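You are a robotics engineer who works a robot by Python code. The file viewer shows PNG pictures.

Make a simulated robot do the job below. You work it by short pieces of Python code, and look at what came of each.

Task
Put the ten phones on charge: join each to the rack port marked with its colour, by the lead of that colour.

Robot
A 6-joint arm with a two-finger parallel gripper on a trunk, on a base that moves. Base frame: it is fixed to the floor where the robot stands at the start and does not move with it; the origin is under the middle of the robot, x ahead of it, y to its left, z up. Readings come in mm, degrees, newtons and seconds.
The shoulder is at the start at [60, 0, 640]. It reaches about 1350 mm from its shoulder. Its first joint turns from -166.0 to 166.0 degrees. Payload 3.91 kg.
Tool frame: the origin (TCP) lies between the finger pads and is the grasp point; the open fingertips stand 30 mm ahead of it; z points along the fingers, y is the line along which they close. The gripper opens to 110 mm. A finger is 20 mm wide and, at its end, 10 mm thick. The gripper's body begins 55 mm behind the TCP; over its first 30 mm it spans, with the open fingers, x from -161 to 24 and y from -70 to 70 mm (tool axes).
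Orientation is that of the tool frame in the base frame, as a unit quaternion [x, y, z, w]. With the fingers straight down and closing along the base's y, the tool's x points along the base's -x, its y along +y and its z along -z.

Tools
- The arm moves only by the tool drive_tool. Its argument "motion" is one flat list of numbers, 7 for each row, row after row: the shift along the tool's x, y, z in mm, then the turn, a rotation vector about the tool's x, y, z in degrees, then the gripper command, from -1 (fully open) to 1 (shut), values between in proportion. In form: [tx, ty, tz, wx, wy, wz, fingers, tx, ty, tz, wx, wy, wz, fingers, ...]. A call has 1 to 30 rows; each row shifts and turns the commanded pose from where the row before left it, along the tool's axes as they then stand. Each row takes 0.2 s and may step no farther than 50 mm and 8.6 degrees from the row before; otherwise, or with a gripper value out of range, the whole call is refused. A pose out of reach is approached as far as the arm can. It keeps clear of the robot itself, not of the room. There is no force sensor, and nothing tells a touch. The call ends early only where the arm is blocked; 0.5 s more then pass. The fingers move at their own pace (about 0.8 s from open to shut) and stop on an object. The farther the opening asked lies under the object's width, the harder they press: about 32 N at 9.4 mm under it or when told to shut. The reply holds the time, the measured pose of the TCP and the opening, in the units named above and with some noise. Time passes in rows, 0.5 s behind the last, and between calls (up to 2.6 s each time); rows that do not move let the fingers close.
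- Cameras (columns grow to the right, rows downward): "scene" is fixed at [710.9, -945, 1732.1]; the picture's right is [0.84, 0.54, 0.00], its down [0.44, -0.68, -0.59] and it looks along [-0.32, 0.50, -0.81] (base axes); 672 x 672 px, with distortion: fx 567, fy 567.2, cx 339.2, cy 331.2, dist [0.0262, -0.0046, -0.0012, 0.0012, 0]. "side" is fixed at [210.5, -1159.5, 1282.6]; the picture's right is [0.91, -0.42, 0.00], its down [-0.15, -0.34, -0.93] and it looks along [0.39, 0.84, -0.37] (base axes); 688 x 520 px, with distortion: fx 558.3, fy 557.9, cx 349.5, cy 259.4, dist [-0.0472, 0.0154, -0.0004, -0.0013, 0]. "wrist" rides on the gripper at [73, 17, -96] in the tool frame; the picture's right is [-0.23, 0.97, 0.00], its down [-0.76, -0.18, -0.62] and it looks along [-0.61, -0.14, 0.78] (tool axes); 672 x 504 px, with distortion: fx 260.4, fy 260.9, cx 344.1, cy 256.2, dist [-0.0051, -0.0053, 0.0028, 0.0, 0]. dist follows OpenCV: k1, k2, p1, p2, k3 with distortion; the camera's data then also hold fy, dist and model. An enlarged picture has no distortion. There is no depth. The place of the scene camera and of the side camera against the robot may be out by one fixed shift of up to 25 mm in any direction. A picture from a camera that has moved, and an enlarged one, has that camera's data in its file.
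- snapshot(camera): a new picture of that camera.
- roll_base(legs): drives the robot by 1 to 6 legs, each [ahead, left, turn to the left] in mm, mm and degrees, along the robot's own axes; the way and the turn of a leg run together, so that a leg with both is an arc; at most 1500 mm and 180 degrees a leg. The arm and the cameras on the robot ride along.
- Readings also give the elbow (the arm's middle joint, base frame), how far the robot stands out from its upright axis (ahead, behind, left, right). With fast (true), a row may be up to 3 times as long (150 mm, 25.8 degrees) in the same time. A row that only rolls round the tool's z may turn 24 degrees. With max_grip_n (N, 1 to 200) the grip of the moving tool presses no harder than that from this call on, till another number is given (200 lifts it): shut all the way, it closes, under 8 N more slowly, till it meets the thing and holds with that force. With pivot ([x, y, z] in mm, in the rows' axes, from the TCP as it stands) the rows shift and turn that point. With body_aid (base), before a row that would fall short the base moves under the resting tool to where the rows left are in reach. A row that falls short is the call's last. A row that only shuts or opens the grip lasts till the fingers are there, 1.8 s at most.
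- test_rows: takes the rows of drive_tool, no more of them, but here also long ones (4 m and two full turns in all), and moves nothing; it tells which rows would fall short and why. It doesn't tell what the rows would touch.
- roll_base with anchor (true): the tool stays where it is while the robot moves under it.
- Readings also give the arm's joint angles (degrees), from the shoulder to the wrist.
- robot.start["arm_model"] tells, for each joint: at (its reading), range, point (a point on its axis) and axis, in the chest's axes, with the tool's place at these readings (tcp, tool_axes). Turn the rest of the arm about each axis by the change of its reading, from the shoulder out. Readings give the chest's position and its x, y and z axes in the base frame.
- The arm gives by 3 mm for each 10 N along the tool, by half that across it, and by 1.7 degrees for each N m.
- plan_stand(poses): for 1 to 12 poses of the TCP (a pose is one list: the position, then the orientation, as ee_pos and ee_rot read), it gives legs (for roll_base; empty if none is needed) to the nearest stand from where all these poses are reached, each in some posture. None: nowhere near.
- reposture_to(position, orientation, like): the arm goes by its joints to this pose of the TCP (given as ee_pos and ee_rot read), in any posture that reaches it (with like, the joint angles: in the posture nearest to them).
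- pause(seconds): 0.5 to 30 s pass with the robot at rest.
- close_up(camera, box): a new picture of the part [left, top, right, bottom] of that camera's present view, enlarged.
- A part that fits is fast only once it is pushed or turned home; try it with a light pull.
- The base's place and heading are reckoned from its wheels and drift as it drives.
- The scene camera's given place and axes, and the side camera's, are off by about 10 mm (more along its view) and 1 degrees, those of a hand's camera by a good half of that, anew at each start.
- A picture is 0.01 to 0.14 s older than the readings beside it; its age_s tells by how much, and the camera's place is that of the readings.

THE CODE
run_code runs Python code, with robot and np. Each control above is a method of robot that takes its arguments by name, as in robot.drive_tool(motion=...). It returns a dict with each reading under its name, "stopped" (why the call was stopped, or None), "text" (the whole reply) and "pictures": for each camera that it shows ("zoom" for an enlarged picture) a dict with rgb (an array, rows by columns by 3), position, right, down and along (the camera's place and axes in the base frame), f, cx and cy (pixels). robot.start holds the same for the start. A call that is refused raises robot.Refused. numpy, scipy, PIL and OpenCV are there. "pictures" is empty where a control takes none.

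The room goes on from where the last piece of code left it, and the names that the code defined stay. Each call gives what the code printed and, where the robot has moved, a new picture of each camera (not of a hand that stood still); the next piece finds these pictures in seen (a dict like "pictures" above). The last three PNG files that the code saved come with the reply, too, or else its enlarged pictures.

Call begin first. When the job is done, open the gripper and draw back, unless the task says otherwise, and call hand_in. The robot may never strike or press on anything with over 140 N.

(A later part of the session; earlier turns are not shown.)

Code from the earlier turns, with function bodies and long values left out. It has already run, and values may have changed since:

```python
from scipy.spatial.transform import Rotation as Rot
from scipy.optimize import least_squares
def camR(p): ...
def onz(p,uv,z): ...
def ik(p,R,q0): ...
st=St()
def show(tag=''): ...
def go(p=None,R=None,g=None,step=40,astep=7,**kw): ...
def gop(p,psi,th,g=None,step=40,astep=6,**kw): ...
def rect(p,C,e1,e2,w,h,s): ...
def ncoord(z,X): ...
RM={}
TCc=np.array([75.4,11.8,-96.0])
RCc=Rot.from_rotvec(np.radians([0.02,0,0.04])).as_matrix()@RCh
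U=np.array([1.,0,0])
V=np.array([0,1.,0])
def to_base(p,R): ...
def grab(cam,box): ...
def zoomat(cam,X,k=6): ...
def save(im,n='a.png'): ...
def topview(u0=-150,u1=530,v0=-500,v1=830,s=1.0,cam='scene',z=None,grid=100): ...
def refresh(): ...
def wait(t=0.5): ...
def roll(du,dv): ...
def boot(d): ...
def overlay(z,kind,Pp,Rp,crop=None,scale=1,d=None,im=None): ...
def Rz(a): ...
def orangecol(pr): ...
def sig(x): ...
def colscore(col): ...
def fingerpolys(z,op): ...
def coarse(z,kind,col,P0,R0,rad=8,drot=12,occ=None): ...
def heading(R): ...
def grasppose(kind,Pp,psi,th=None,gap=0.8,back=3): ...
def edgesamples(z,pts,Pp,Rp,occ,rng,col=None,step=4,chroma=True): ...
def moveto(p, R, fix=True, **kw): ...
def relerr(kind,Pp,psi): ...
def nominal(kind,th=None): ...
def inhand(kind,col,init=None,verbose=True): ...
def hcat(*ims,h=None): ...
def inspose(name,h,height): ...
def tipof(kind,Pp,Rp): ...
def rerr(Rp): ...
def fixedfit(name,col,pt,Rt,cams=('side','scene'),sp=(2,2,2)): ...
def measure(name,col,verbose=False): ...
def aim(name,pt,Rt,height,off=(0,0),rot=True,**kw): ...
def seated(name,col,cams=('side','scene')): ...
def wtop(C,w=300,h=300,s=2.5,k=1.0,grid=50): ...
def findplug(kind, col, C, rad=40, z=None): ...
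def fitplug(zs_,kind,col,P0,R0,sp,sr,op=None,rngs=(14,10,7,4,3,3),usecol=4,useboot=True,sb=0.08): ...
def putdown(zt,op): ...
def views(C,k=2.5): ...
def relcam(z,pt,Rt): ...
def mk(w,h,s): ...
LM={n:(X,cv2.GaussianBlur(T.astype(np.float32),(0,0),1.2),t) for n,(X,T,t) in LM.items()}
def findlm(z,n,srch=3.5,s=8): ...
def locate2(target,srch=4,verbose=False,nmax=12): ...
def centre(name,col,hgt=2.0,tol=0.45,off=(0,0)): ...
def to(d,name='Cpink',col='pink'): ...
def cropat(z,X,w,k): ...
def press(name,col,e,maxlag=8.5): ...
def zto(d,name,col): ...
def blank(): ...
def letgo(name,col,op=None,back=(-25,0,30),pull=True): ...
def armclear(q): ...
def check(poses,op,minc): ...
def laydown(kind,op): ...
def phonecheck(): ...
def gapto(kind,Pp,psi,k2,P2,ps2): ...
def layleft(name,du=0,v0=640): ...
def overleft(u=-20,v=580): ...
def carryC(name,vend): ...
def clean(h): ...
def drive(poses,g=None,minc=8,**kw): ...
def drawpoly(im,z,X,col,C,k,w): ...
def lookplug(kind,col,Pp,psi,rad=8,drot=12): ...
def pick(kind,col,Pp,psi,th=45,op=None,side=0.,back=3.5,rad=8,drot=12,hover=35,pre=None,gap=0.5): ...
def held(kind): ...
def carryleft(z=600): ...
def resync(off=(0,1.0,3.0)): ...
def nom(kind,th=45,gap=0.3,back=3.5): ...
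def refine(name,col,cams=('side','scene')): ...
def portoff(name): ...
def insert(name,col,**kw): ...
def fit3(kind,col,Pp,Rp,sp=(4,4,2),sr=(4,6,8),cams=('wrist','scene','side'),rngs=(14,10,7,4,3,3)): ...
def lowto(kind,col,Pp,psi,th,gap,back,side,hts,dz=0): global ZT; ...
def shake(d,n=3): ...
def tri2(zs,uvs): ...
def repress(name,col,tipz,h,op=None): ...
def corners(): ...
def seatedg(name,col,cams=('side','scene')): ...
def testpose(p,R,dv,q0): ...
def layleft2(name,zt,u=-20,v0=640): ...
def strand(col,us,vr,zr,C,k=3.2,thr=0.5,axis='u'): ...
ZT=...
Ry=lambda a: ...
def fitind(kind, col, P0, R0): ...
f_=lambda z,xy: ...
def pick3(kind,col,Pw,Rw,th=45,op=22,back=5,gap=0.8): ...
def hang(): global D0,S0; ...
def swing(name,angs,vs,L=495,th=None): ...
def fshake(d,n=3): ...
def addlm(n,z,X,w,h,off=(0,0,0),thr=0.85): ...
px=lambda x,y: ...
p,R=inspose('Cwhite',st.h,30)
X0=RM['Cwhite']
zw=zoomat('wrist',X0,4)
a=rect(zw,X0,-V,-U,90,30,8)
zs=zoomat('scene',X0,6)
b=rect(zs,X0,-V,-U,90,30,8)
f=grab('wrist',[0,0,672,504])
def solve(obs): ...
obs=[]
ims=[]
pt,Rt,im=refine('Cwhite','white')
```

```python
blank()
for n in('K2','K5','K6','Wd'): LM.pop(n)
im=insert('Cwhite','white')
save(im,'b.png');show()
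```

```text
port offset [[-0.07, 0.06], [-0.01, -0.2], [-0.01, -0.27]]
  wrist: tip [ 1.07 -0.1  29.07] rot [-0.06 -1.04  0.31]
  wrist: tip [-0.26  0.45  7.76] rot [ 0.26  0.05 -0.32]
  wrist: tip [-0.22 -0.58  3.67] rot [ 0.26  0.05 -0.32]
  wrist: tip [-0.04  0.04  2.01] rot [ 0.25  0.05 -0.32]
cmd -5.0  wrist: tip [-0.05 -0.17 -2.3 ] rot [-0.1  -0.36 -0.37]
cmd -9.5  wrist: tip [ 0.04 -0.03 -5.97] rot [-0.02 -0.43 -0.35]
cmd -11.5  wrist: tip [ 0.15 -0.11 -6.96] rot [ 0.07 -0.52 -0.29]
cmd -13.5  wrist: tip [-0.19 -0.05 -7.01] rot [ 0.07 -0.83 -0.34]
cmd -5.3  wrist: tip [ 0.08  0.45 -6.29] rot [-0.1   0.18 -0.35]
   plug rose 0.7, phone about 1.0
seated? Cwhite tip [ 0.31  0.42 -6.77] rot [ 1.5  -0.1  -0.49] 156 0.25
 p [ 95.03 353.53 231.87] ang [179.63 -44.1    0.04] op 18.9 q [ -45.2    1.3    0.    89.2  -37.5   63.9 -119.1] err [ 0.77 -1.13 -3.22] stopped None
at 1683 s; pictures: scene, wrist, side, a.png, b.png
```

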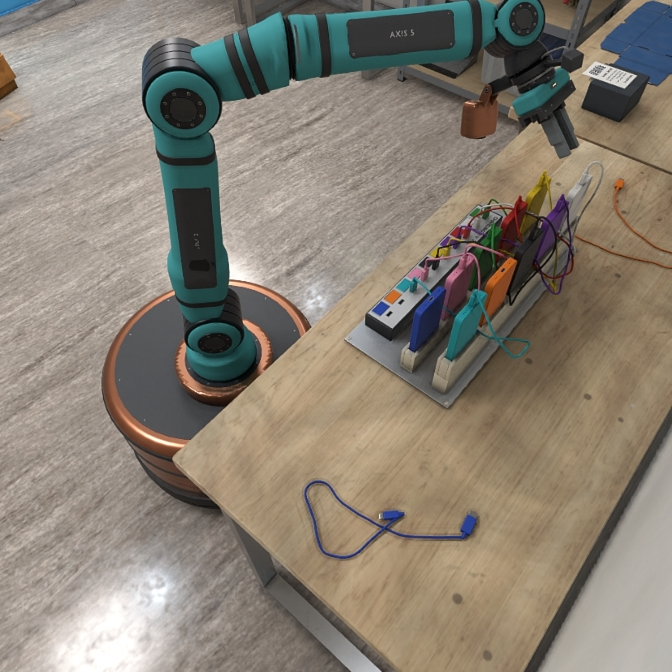

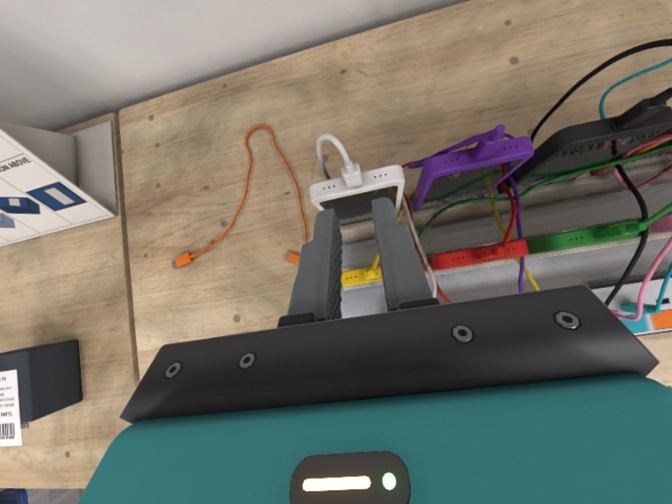

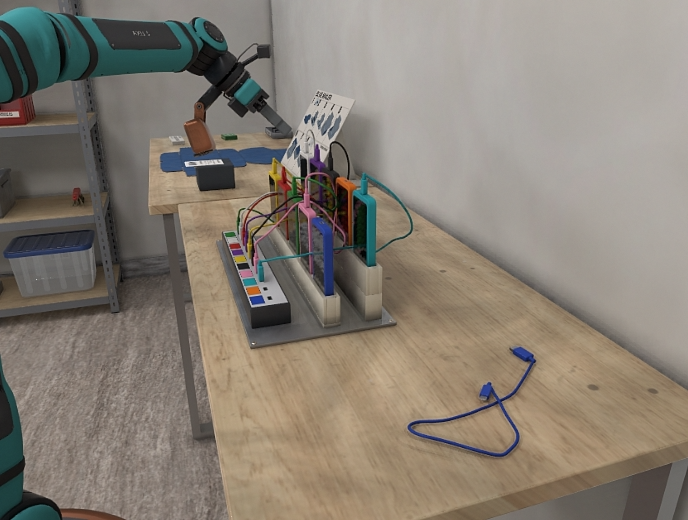

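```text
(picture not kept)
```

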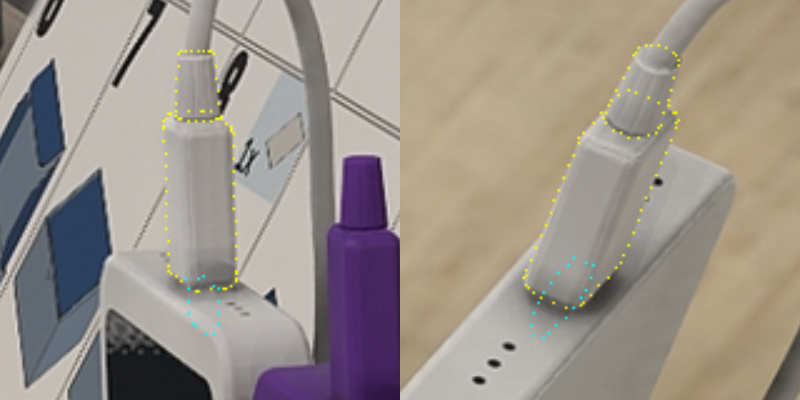

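```python
blank()
gop([60,380,300],180,-40,step=20)
gop([130,600,230],110,5,step=25,astep=7);wait();resync()
Pp,ps=findplug('A','orange',[165,678],25)
Pp,ps,im0=lookplug('A','orange',Pp,ps)
def simpick(kind,Pp,ps,th,dv=0,du=0,psi0=None):
    q=st.q.copy();T0=st.Tt.copy();st.Tt=st.Tt-st.TR@np.array([du,dv,0.]);psi0=st.psi if psi0 is None else psi0
    try:
        for f in np.linspace(0,1,10)[1:]:
            p,R=grasppose(kind,Pp,psi0+(ps-psi0)*f,th*f,0.5,5)
            q,ok=ik(*to_base(p+[0,0,100*(1-f)],R),q)
        print(dv,th,q.round(0),ok,armclear(q))
    finally: st.Tt=T0
for dv in(0,200,350,500):
    for th in(45,36,28): simpick('A',Pp,ps,th,dv)
save(wtop([230,590],340,340,2.6,k=1.0),'top.png');show()
```

```text
find A orange [166.5 675.  -37.7] 104 0.61
look A orange [165.95 675.41 -37.75] psi 102.6 score 0.55 116 0.2 bias -0.08
0 45 [-39.  32.   0.  73.  46.  57. -77.] True (np.float64(-49.65091926481965), 'front')
0 36 [-40.  33.   0.  68.  34.  61. -68.] True (np.float64(-33.47540838292896), 'front')
0 28 [-42.  35.   0.  64.  25.  66. -62.] True (np.float64(-14.619931573005864), 'front')
200 45 [-28.  19.   0.  92.  50.  60. -92.] True (np.float64(-20.938084753203533), 'front')
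200 36 [-30.  20.   0.  89.  38.  61. -83.] True (np.float64(4.378125543403627), 'front')
200 28 [-32.  21.   0.  86.  29.  63. -75.] True (np.float64(26.262510140070574), 'front')
350 45 [ -18.   13.    0.  102.   50.   65. -101.] True (np.float64(2.2931292588413115), 'front')
350 36 [-20.  13.   0.  99.  40.  64. -93.] True (np.float64(29.870164344609094), 'front')
350 28 [-22.  13.   0.  97.  30.  65. -86.] True (np.float64(55.26493762748899), 'front')
500 45 [  -6.    9.    0.  107.   48.   73. -110.] True (np.float64(29.334897849352842), 'front')
500 36 [  -8.    8.    0.  106.   39.   70. -103.] True (np.float64(56.557774808371136), 'front')
500 28 [-11.   7.   0. 104.  30.  69. -97.] True (np.float64(81.7818638368926), 'front')
 p [131.08 600.77 227.72] ang [109.88   5.12   0.36] op 18.9 q [-45.   40.1   0.   25.8   4.8 111.3 -56.9] err [ 0. -1. -3.] stopped None
at 1689 s; pictures: scene, wrist, side, a.png, top.png
```

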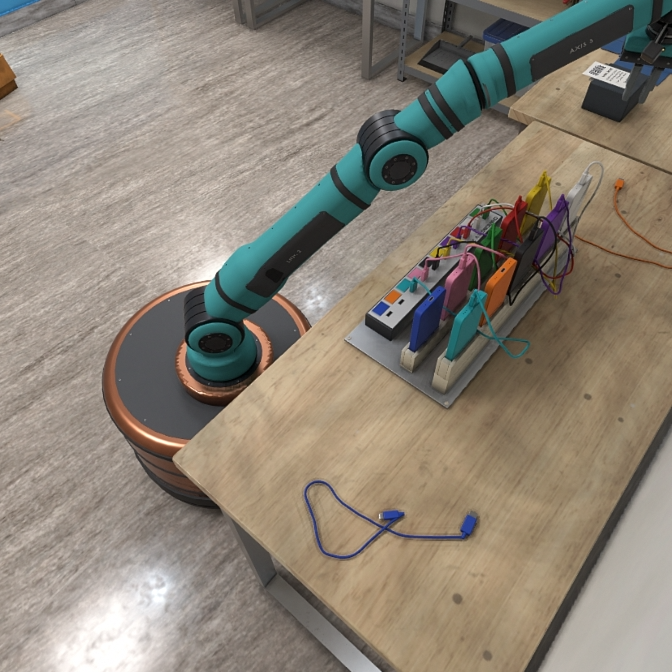

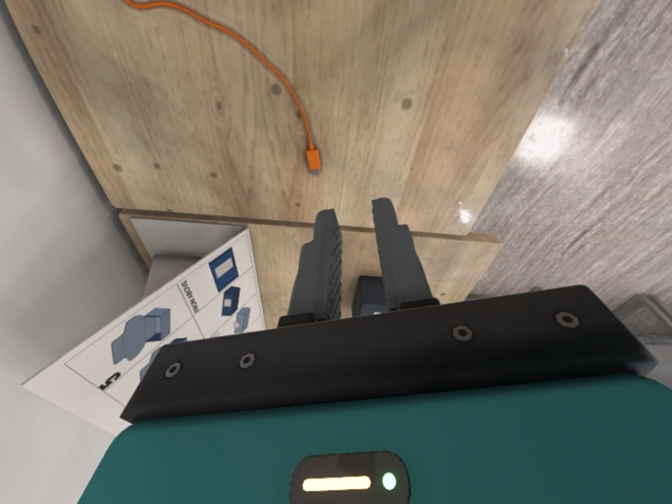

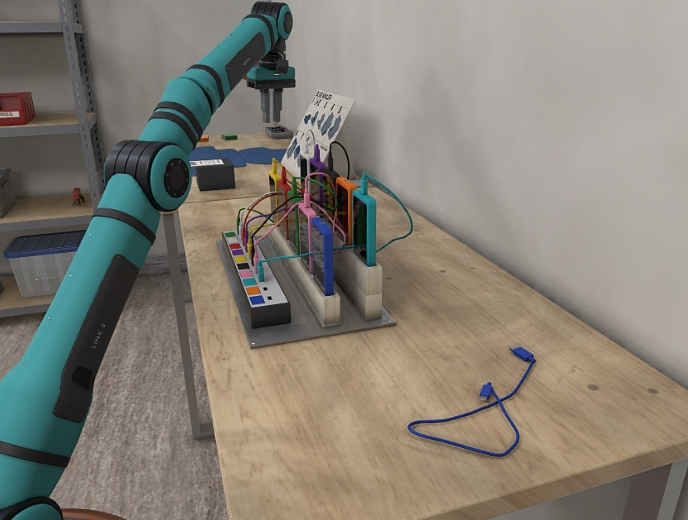

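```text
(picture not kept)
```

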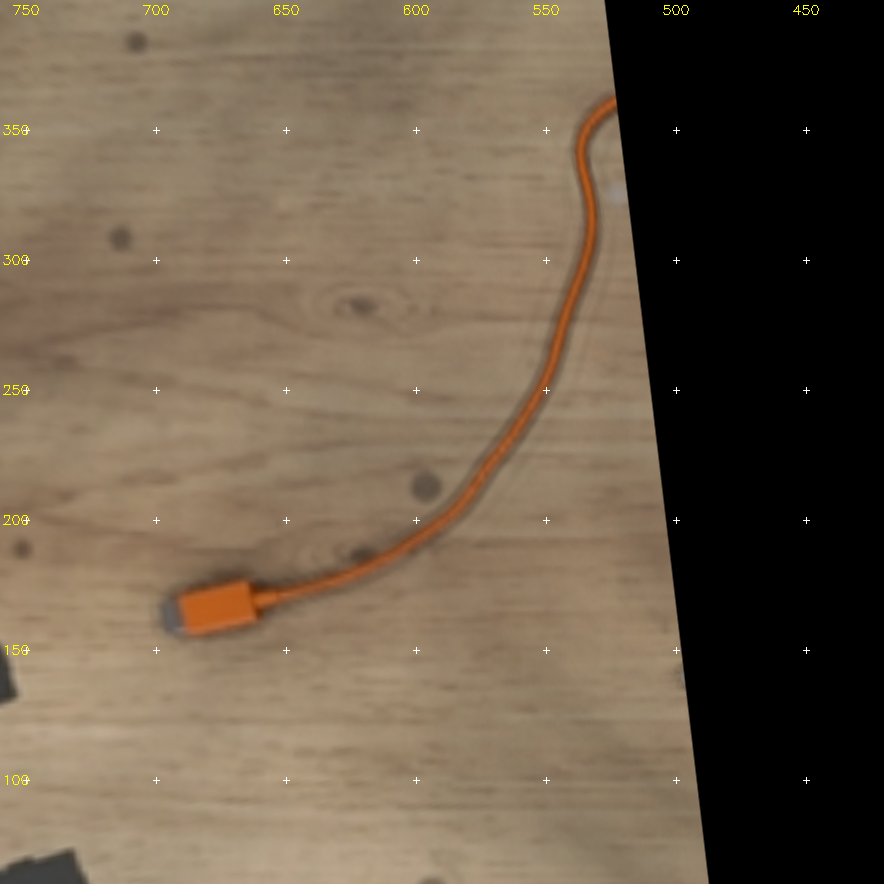

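```python
blank()
gop([-20,400,320],100,25,step=30)
gop([-60,110,320],80,25,step=30);wait()
roll(0,480);show()
gop([130,600,120],100,20,step=25);wait();resync()
Pp,ps=findplug('A','orange',[166,675],30)
Pp,ps,im0=lookplug('A','orange',Pp,ps)
simpick('A',Pp,ps,45)
save(im0,'b.png');show()
```

```text
t: 1698.0
ee_pos: [421.2, 232.0, 1207.6]
ee_rot: [-0.585, 0.781, 0.127, 0.177]
opening: 18.9
joint angles: [-15.9, -18.1, 0.0, 94.3, 20.9, 89.5, -55.7]
elbow: [-108.2, 7.7, 1217.1]
robot x, y, heading: [-33.3, 46.7, -0.2]
stands out: [505.0, 305.0, 308.0, 305.0]
chest position: [27.7, 47.4, 639.8]
chest axes: [[1.0, -0.0062, -0.0014], [0.0062, 1.0, 0.0], [0.0014, 0.0, 1.0]]
 p [-58.26 597.32 315.04] ang [79.79 25.19 -0.34] op 18.9 q [-15.9 -18.1   0.   94.3  20.9  89.5 -55.7] err [0. 0. 0.] stopped None
find A orange [168.  682.5 -37.7] 100 0.62
look A orange [167.26 682.43 -37.72] psi 102.4 score 0.59 143 0.18 bias -0.05
0 45 [  -7.    9.    0.  107.   48.   72. -109.] True (np.float64(32.596456173630685), 'front')
 p [130.41 601.86 120.94] ang [100.    20.16   0.11] op 18.9 q [ -9.8  -0.4   0.   98.   20.3  80.8 -87.3] err [ 0. -1. -3.] stopped None
at 1702 s; pictures: scene, wrist, side, a.png, b.png
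```

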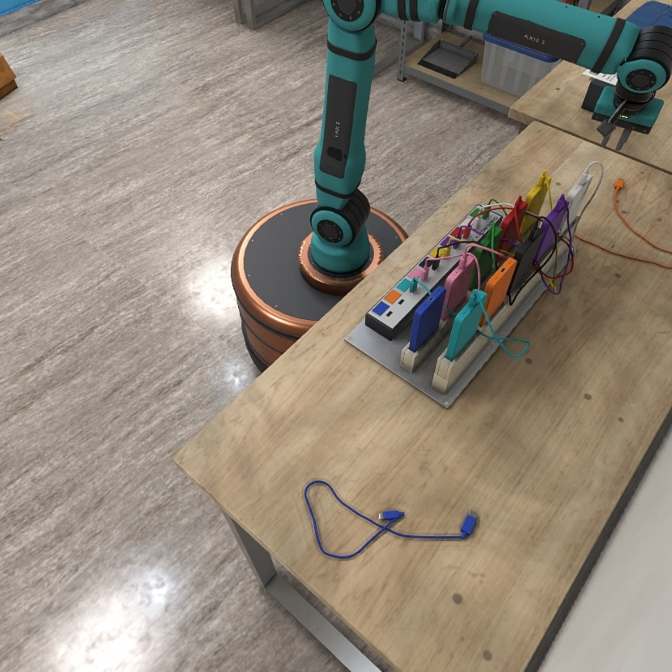

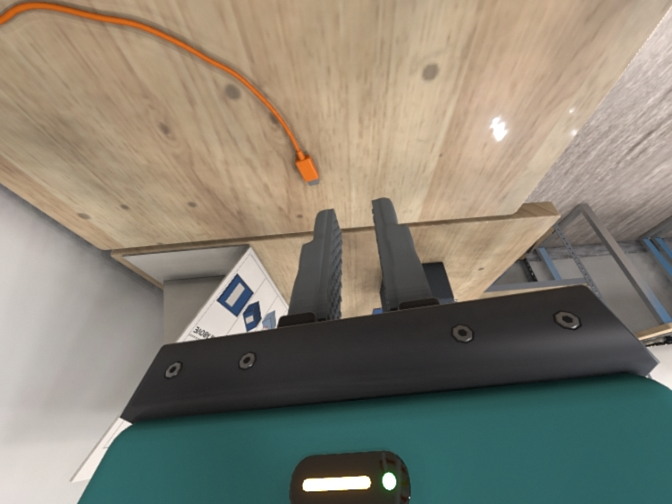

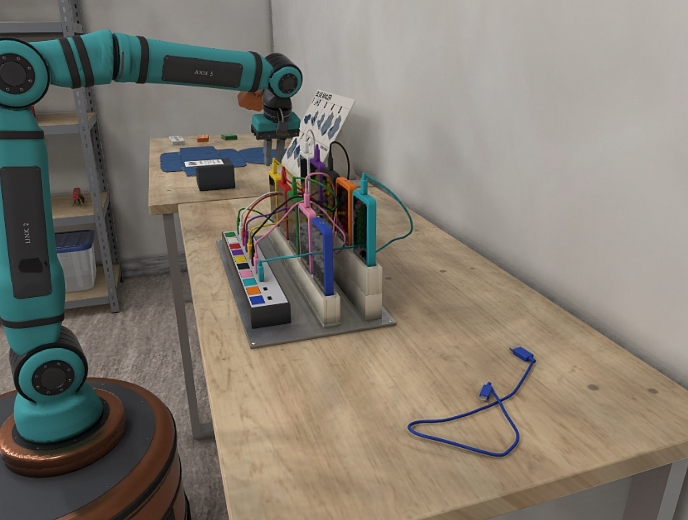

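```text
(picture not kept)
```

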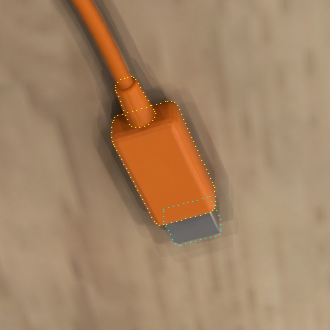

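```python
blank()
import inspect
print(Pp, ps)
show()
```

```text
[167.26 682.43 -37.72] 102.37989926361637
 p [130.41 601.86 120.94] ang [100.    20.16   0.11] op 18.9 q [ -9.8  -0.4   0.   98.   20.3  80.8 -87.3] err [ 0. -1. -3.] stopped None
at 1702 s; pictures: a.png
```

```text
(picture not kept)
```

```python
blank()
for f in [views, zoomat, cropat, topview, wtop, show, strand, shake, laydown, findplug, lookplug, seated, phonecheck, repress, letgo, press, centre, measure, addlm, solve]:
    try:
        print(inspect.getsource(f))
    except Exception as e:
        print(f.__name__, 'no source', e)
s=robot.snapshot(camera='scene')['pictures']['scene']['rgb'];d=robot.snapshot(camera='side')['pictures']['side']['rgb'];w=robot.snapshot(camera='wrist')['pictures']['wrist']['rgb']
save(s,'a.png');save(d,'b.png');save(w,'c.png')
```

```text
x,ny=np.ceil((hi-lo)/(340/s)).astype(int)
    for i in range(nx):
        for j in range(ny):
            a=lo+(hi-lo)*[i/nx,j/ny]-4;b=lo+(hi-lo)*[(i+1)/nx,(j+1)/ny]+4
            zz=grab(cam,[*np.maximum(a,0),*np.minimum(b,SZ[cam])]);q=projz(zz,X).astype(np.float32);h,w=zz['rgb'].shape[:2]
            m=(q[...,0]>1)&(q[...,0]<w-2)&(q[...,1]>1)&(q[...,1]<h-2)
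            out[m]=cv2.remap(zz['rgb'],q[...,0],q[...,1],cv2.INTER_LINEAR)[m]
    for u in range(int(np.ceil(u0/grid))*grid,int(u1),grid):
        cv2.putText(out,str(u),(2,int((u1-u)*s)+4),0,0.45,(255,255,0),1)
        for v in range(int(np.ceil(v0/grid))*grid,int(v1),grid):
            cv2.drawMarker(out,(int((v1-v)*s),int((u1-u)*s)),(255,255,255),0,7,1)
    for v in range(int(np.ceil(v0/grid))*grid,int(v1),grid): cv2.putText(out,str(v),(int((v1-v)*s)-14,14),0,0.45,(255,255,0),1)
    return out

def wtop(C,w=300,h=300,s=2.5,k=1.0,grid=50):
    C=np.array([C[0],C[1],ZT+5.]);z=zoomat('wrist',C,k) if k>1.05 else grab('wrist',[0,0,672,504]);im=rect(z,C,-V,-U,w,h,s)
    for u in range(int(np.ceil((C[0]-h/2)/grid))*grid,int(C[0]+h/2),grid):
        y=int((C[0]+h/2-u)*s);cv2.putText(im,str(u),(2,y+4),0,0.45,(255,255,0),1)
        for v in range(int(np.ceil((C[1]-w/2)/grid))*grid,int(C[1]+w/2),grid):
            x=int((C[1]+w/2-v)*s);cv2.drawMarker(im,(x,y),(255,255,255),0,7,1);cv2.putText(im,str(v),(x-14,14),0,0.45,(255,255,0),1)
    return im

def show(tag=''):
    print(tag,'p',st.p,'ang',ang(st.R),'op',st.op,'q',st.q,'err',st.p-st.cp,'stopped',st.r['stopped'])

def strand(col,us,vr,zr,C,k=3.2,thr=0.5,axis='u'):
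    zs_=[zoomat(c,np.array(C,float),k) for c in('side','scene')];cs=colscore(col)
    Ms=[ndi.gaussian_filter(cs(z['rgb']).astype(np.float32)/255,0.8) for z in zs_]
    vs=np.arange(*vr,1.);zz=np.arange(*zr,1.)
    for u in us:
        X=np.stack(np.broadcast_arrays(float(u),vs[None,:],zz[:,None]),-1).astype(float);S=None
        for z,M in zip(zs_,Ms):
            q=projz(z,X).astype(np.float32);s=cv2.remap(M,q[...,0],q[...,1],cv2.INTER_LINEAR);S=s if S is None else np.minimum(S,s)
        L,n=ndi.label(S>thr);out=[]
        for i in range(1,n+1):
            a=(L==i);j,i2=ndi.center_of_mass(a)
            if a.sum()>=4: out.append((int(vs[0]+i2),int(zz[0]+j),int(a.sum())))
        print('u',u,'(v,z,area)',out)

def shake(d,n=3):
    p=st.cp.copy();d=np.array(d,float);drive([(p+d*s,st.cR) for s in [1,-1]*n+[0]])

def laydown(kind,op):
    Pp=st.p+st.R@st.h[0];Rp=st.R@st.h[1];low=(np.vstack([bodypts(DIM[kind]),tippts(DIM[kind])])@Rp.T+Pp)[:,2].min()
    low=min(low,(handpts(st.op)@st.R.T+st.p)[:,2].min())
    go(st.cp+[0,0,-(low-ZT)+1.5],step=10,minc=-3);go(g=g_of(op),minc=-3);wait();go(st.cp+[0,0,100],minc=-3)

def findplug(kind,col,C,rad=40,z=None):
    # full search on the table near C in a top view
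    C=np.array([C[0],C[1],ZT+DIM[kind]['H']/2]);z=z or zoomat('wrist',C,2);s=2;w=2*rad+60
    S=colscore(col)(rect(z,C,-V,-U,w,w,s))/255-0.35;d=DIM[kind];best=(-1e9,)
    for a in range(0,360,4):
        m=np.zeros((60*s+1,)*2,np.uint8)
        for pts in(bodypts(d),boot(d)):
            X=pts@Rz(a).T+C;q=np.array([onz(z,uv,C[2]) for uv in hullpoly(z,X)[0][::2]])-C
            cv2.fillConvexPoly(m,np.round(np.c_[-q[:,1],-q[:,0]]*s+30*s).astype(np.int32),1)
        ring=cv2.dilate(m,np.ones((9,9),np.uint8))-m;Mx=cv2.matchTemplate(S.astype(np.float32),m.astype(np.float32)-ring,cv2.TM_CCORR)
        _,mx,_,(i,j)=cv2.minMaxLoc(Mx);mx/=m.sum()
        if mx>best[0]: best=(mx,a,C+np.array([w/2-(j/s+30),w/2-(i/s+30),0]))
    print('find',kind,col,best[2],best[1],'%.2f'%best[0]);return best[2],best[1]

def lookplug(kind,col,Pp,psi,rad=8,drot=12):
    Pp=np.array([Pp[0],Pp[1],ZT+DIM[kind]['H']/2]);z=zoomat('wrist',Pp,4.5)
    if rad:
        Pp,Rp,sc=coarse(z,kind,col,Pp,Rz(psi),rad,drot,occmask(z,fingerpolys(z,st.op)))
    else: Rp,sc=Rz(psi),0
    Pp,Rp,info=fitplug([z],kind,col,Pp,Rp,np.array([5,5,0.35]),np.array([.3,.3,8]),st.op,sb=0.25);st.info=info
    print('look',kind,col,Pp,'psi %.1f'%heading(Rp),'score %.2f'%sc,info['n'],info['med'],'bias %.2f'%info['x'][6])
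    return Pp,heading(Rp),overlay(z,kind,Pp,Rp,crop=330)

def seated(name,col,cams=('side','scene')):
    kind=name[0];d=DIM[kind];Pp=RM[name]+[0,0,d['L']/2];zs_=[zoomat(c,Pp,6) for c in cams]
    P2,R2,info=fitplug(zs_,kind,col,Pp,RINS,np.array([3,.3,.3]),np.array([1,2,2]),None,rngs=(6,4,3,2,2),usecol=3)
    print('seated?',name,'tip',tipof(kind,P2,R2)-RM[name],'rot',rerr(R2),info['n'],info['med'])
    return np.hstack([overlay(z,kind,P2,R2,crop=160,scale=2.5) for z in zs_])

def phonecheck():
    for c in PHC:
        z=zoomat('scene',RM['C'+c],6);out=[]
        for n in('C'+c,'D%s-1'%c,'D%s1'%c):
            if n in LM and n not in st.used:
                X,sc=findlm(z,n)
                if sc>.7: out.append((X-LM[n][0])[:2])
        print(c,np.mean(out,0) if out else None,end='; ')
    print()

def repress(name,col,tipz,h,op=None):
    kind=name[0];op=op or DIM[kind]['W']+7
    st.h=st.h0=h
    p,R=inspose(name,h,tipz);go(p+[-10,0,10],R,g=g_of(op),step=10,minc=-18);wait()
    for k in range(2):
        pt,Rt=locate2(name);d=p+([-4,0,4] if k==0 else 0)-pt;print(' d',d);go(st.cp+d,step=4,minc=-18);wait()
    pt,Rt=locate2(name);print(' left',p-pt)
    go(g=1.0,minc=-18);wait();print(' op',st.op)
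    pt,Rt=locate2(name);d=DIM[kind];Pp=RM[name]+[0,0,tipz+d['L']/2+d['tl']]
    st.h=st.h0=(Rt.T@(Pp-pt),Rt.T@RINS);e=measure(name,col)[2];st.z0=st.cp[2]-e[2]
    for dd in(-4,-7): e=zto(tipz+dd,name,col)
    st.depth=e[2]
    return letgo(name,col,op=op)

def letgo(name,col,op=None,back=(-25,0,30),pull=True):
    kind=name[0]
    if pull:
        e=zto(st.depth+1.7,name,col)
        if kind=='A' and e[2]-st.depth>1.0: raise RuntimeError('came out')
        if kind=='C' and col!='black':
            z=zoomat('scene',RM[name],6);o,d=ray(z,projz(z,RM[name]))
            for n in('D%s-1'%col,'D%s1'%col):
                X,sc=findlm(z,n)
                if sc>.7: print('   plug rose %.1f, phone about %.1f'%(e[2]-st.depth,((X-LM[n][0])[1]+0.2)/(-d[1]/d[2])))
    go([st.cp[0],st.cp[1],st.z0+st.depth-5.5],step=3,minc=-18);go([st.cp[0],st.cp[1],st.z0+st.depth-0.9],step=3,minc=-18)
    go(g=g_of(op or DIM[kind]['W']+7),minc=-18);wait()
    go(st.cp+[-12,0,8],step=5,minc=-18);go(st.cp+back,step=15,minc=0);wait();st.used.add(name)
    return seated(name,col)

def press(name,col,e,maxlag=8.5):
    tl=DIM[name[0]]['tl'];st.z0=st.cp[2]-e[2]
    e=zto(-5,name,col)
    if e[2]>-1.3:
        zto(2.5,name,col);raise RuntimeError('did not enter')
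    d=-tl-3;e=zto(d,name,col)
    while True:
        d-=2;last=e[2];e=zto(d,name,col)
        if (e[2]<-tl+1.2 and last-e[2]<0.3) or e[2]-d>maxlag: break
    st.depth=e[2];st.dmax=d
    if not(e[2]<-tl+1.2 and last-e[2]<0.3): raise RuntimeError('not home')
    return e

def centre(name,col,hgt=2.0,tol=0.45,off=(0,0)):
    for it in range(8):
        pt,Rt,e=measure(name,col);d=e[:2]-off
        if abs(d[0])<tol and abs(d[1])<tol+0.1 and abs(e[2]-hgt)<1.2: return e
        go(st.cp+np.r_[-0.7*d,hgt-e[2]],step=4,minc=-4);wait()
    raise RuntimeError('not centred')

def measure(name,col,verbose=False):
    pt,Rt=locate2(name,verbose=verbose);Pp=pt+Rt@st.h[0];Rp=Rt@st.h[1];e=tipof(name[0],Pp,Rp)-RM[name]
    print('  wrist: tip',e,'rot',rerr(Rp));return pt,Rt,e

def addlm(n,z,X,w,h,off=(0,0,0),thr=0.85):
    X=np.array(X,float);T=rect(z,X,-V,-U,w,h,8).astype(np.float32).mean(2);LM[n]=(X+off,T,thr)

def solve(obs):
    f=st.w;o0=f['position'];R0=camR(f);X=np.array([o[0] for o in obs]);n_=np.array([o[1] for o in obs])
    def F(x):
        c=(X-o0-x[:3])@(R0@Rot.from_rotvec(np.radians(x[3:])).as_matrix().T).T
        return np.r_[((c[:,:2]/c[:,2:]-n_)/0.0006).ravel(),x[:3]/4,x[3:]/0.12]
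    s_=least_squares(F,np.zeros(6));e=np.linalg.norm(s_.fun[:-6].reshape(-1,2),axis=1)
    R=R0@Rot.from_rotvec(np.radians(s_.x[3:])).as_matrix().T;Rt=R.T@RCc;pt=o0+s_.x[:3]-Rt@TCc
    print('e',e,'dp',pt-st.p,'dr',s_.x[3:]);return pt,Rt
at 1702 s; pictures: a.png, b.png, c.png
```

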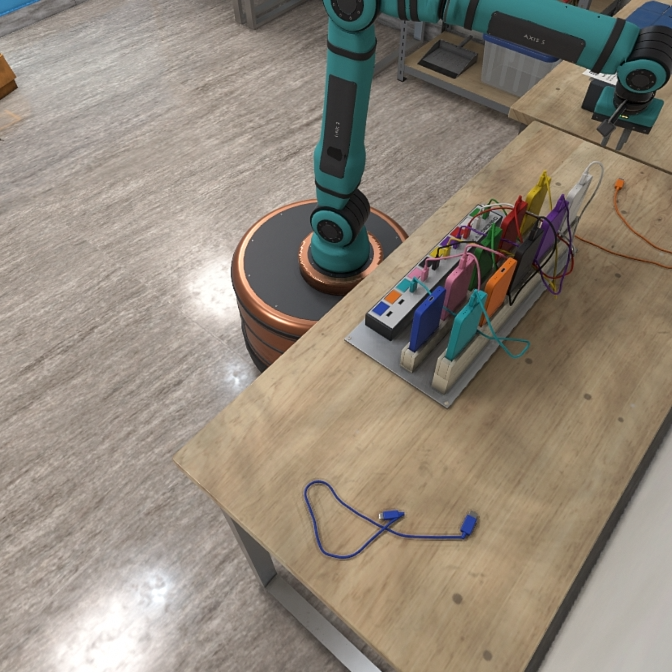

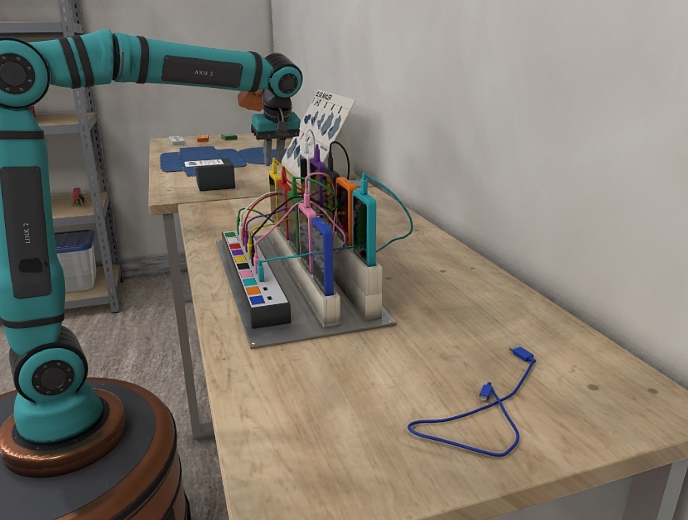

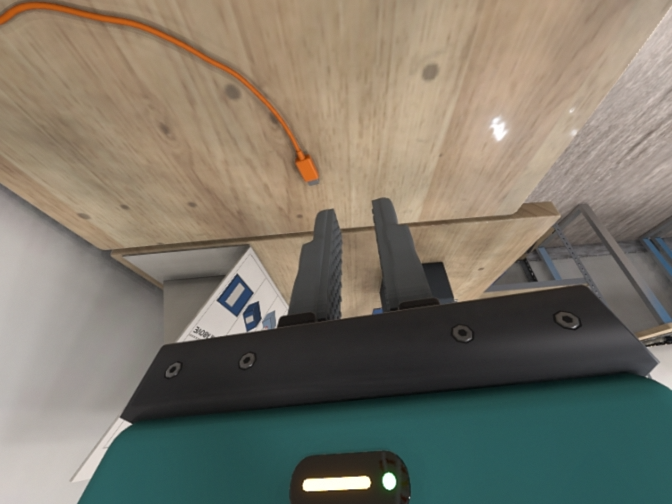

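```python
blank()
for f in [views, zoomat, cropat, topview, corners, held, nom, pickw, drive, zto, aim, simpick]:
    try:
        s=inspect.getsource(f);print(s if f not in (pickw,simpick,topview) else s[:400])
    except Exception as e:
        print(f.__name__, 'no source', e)
im=pick('A','orange',Pp,ps,th=45,back=5.5)
save(im,'a.png');show();corners()
```

```text
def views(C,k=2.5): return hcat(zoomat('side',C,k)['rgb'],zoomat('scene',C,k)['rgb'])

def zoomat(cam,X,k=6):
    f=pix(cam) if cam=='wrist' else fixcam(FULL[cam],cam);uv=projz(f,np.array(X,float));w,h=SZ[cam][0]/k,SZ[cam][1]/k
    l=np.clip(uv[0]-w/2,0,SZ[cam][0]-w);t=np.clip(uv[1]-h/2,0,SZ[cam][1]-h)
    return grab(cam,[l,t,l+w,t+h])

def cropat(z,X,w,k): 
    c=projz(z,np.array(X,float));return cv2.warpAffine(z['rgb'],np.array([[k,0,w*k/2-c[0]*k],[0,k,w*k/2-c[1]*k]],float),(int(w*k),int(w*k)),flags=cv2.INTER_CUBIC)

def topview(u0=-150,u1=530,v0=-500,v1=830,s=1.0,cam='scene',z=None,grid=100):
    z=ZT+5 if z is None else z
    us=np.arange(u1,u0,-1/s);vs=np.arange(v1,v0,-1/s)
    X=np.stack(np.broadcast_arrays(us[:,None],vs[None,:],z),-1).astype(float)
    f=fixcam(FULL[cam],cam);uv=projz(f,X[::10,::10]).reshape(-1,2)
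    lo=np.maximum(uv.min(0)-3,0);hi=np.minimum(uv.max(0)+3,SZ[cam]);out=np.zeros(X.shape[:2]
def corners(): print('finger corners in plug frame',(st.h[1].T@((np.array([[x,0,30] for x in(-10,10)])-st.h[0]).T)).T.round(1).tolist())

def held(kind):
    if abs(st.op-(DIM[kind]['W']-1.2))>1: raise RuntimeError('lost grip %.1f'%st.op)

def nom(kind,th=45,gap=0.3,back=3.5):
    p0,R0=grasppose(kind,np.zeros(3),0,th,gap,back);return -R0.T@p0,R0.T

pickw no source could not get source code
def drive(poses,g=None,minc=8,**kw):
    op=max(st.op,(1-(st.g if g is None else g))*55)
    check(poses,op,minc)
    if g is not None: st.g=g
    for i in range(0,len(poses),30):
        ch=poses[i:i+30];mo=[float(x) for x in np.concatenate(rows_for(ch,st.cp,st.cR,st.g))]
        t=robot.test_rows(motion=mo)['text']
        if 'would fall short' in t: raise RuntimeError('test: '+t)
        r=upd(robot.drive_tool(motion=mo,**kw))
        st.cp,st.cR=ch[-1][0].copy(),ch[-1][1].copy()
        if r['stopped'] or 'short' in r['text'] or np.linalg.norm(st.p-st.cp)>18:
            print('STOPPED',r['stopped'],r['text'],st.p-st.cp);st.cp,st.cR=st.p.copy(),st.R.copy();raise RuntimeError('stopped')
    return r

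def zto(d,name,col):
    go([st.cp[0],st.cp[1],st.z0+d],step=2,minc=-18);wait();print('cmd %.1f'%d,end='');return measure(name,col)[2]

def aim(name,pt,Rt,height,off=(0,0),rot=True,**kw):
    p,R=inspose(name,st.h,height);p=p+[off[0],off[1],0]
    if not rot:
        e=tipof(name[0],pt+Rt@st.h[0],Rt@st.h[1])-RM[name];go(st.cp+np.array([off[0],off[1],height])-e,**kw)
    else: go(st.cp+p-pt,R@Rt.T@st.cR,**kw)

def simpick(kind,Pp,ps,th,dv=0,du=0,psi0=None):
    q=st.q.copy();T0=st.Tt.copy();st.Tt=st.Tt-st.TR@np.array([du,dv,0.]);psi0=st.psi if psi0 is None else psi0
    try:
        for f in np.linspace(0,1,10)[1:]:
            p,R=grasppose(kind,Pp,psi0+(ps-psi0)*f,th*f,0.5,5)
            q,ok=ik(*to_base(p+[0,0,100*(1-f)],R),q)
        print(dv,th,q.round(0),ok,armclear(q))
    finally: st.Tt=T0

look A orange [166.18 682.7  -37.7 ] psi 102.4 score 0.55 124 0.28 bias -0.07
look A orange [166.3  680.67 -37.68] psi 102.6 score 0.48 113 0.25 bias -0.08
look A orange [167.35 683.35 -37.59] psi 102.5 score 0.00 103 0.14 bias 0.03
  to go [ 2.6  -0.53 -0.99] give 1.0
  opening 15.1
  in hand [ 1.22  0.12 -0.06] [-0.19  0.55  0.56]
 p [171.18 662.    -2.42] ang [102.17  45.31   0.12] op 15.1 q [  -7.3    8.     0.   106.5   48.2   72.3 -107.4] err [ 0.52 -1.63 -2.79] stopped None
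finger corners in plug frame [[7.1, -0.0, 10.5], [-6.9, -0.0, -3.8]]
at 1710 s; pictures: scene, wrist, side, a.png
```

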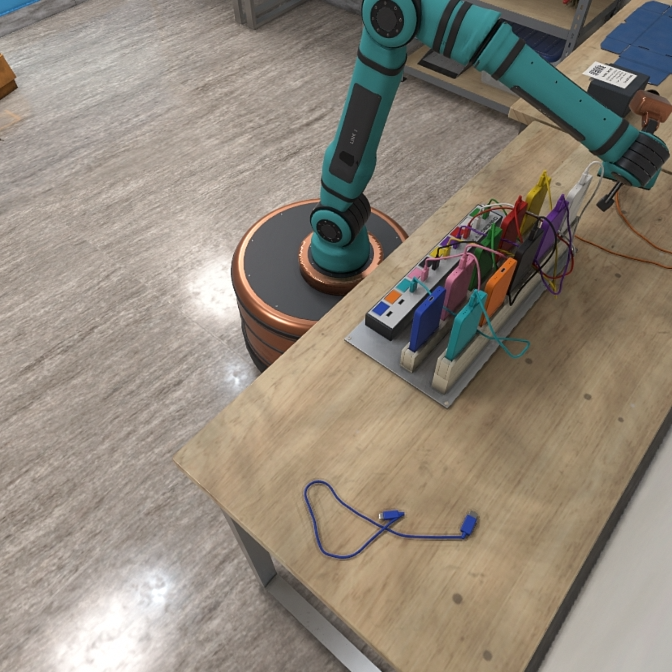

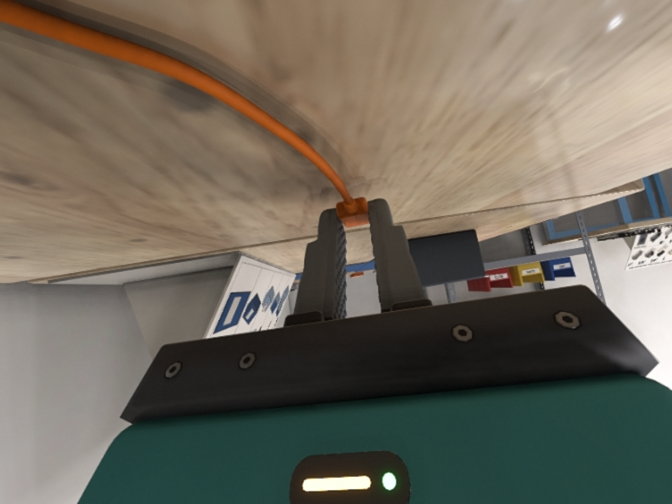

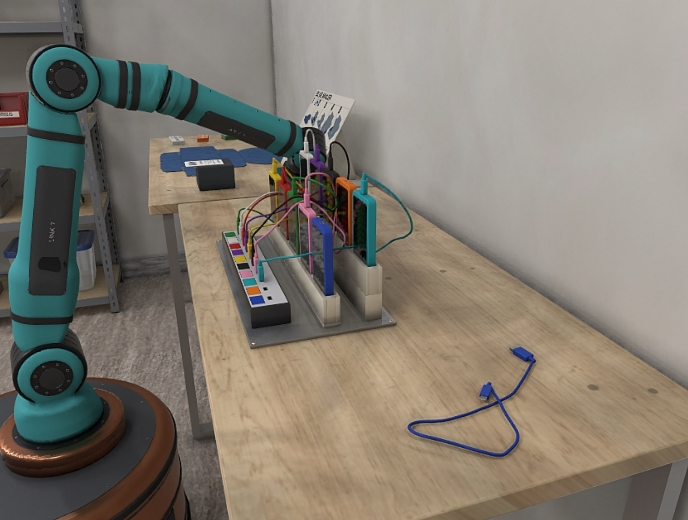

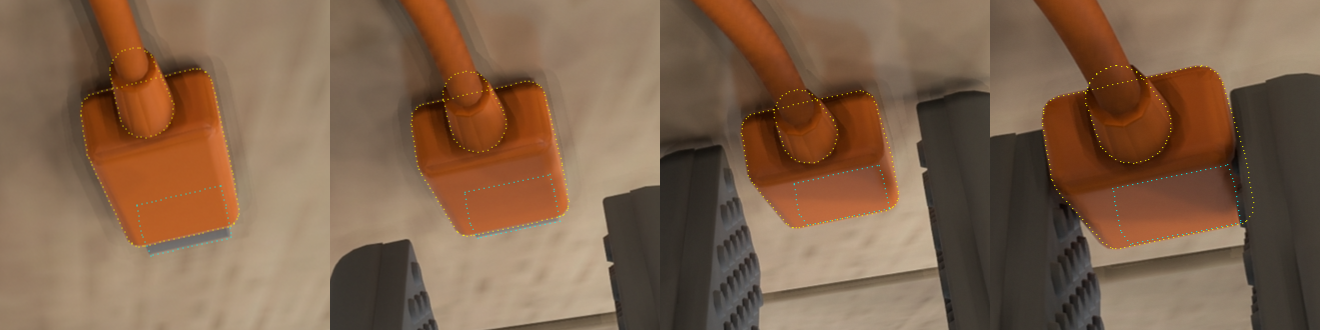

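```python
blank()
gop([190,650,150],100,45,step=20);gop([215,620,300],90,45,step=25);wait();held('A');show()
save(views(np.array([200,520,100.]),2.5),'a.png')
```

```text
p [214.21 618.7  297.6 ] ang [89.96 44.9  -0.15] op 15.1 q [ -3.2   6.1   0.   76.9  44.2  88.4 -79. ] err [-0.79 -1.3  -2.4 ] stopped None
at 1715 s; pictures: scene, wrist, side, a.png
```

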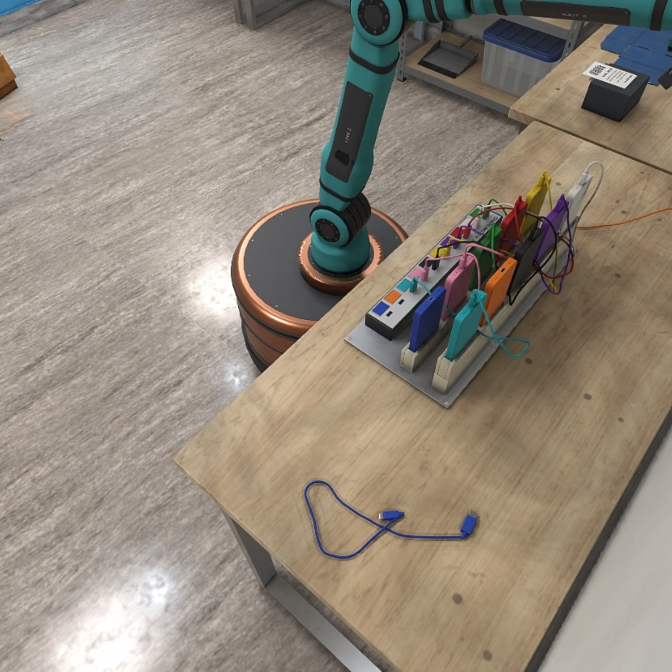

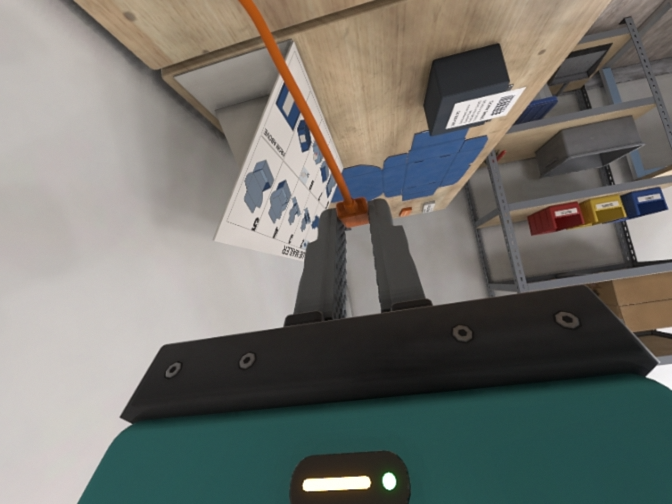

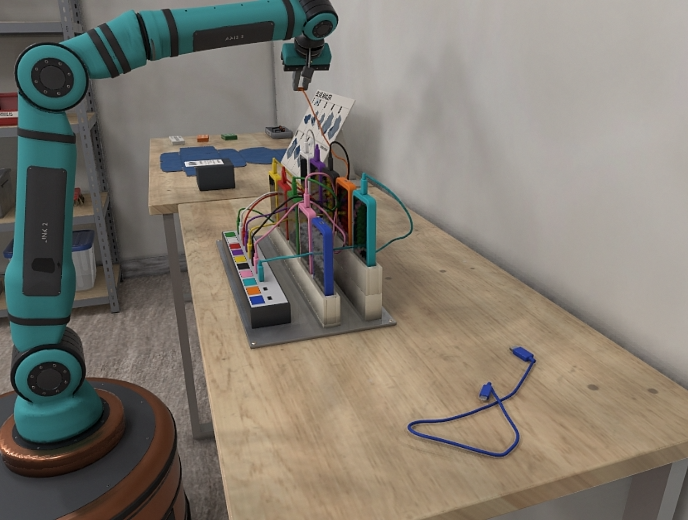

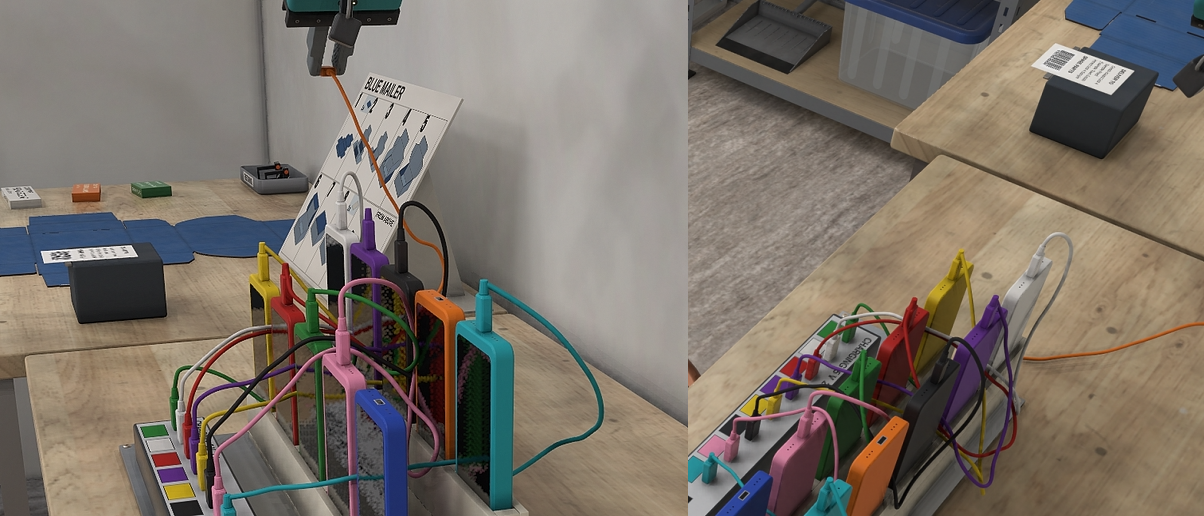

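```python
blank()
gop([200,610,450],75,60,step=20);gop([150,600,600],50,75,step=20);wait(1.5);held('A');show()
save(views(np.array([150,580,200.]),2.0),'a.png')
```

```text
p [148.32 597.7  598.64] ang [50.1  75.06 -0.4 ] op 15.1 q [ -3.7  -4.6   0.   65.3  47.   59.  -41.9] err [-1.68 -2.3  -1.36] stopped None
at 1722 s; pictures: scene, wrist, side, a.png
```

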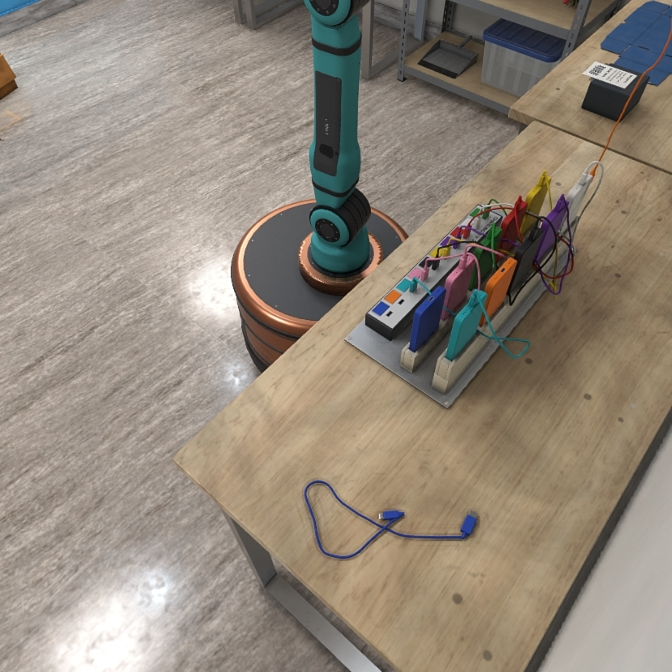

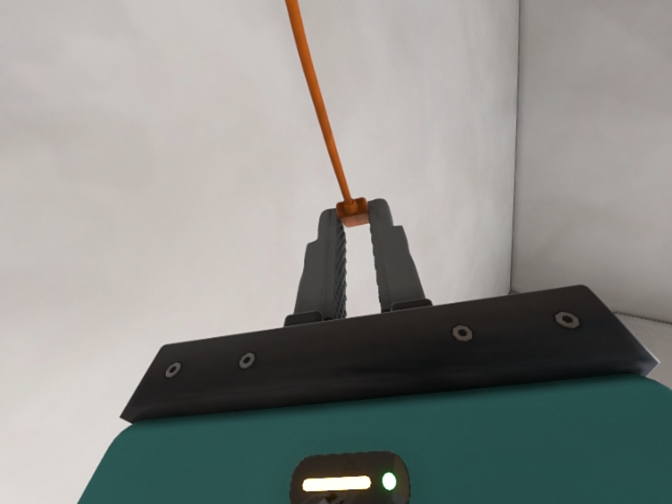

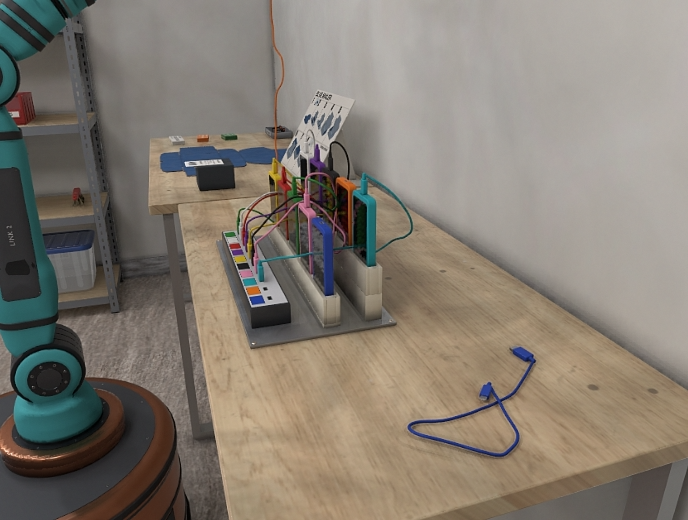

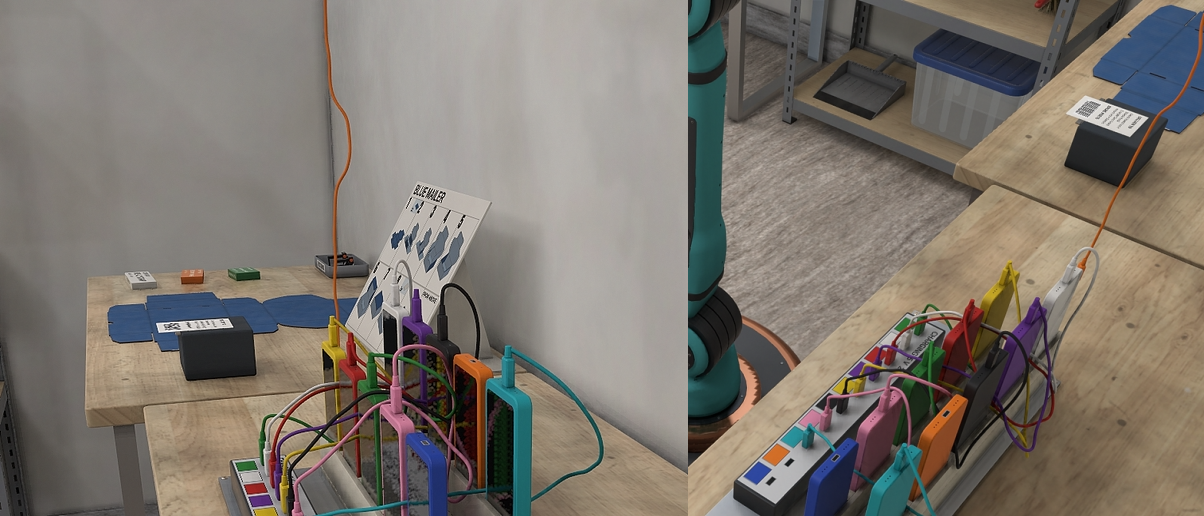

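```python
blank()
gop([-85,540,690],15,78,step=15);wait(1.5);held('A');show()
save(views(np.array([-85,520,200.]),2.0),'a.png')
```

```text
p [-86.69 538.98 686.51] ang [15.21 78.01 -0.04] op 15.1 q [-32.4 -21.7   0.   67.8 -26.3  59.6  19. ] err [-1.69 -1.02 -3.49] stopped None
at 1731 s; pictures: scene, wrist, side, a.png
```

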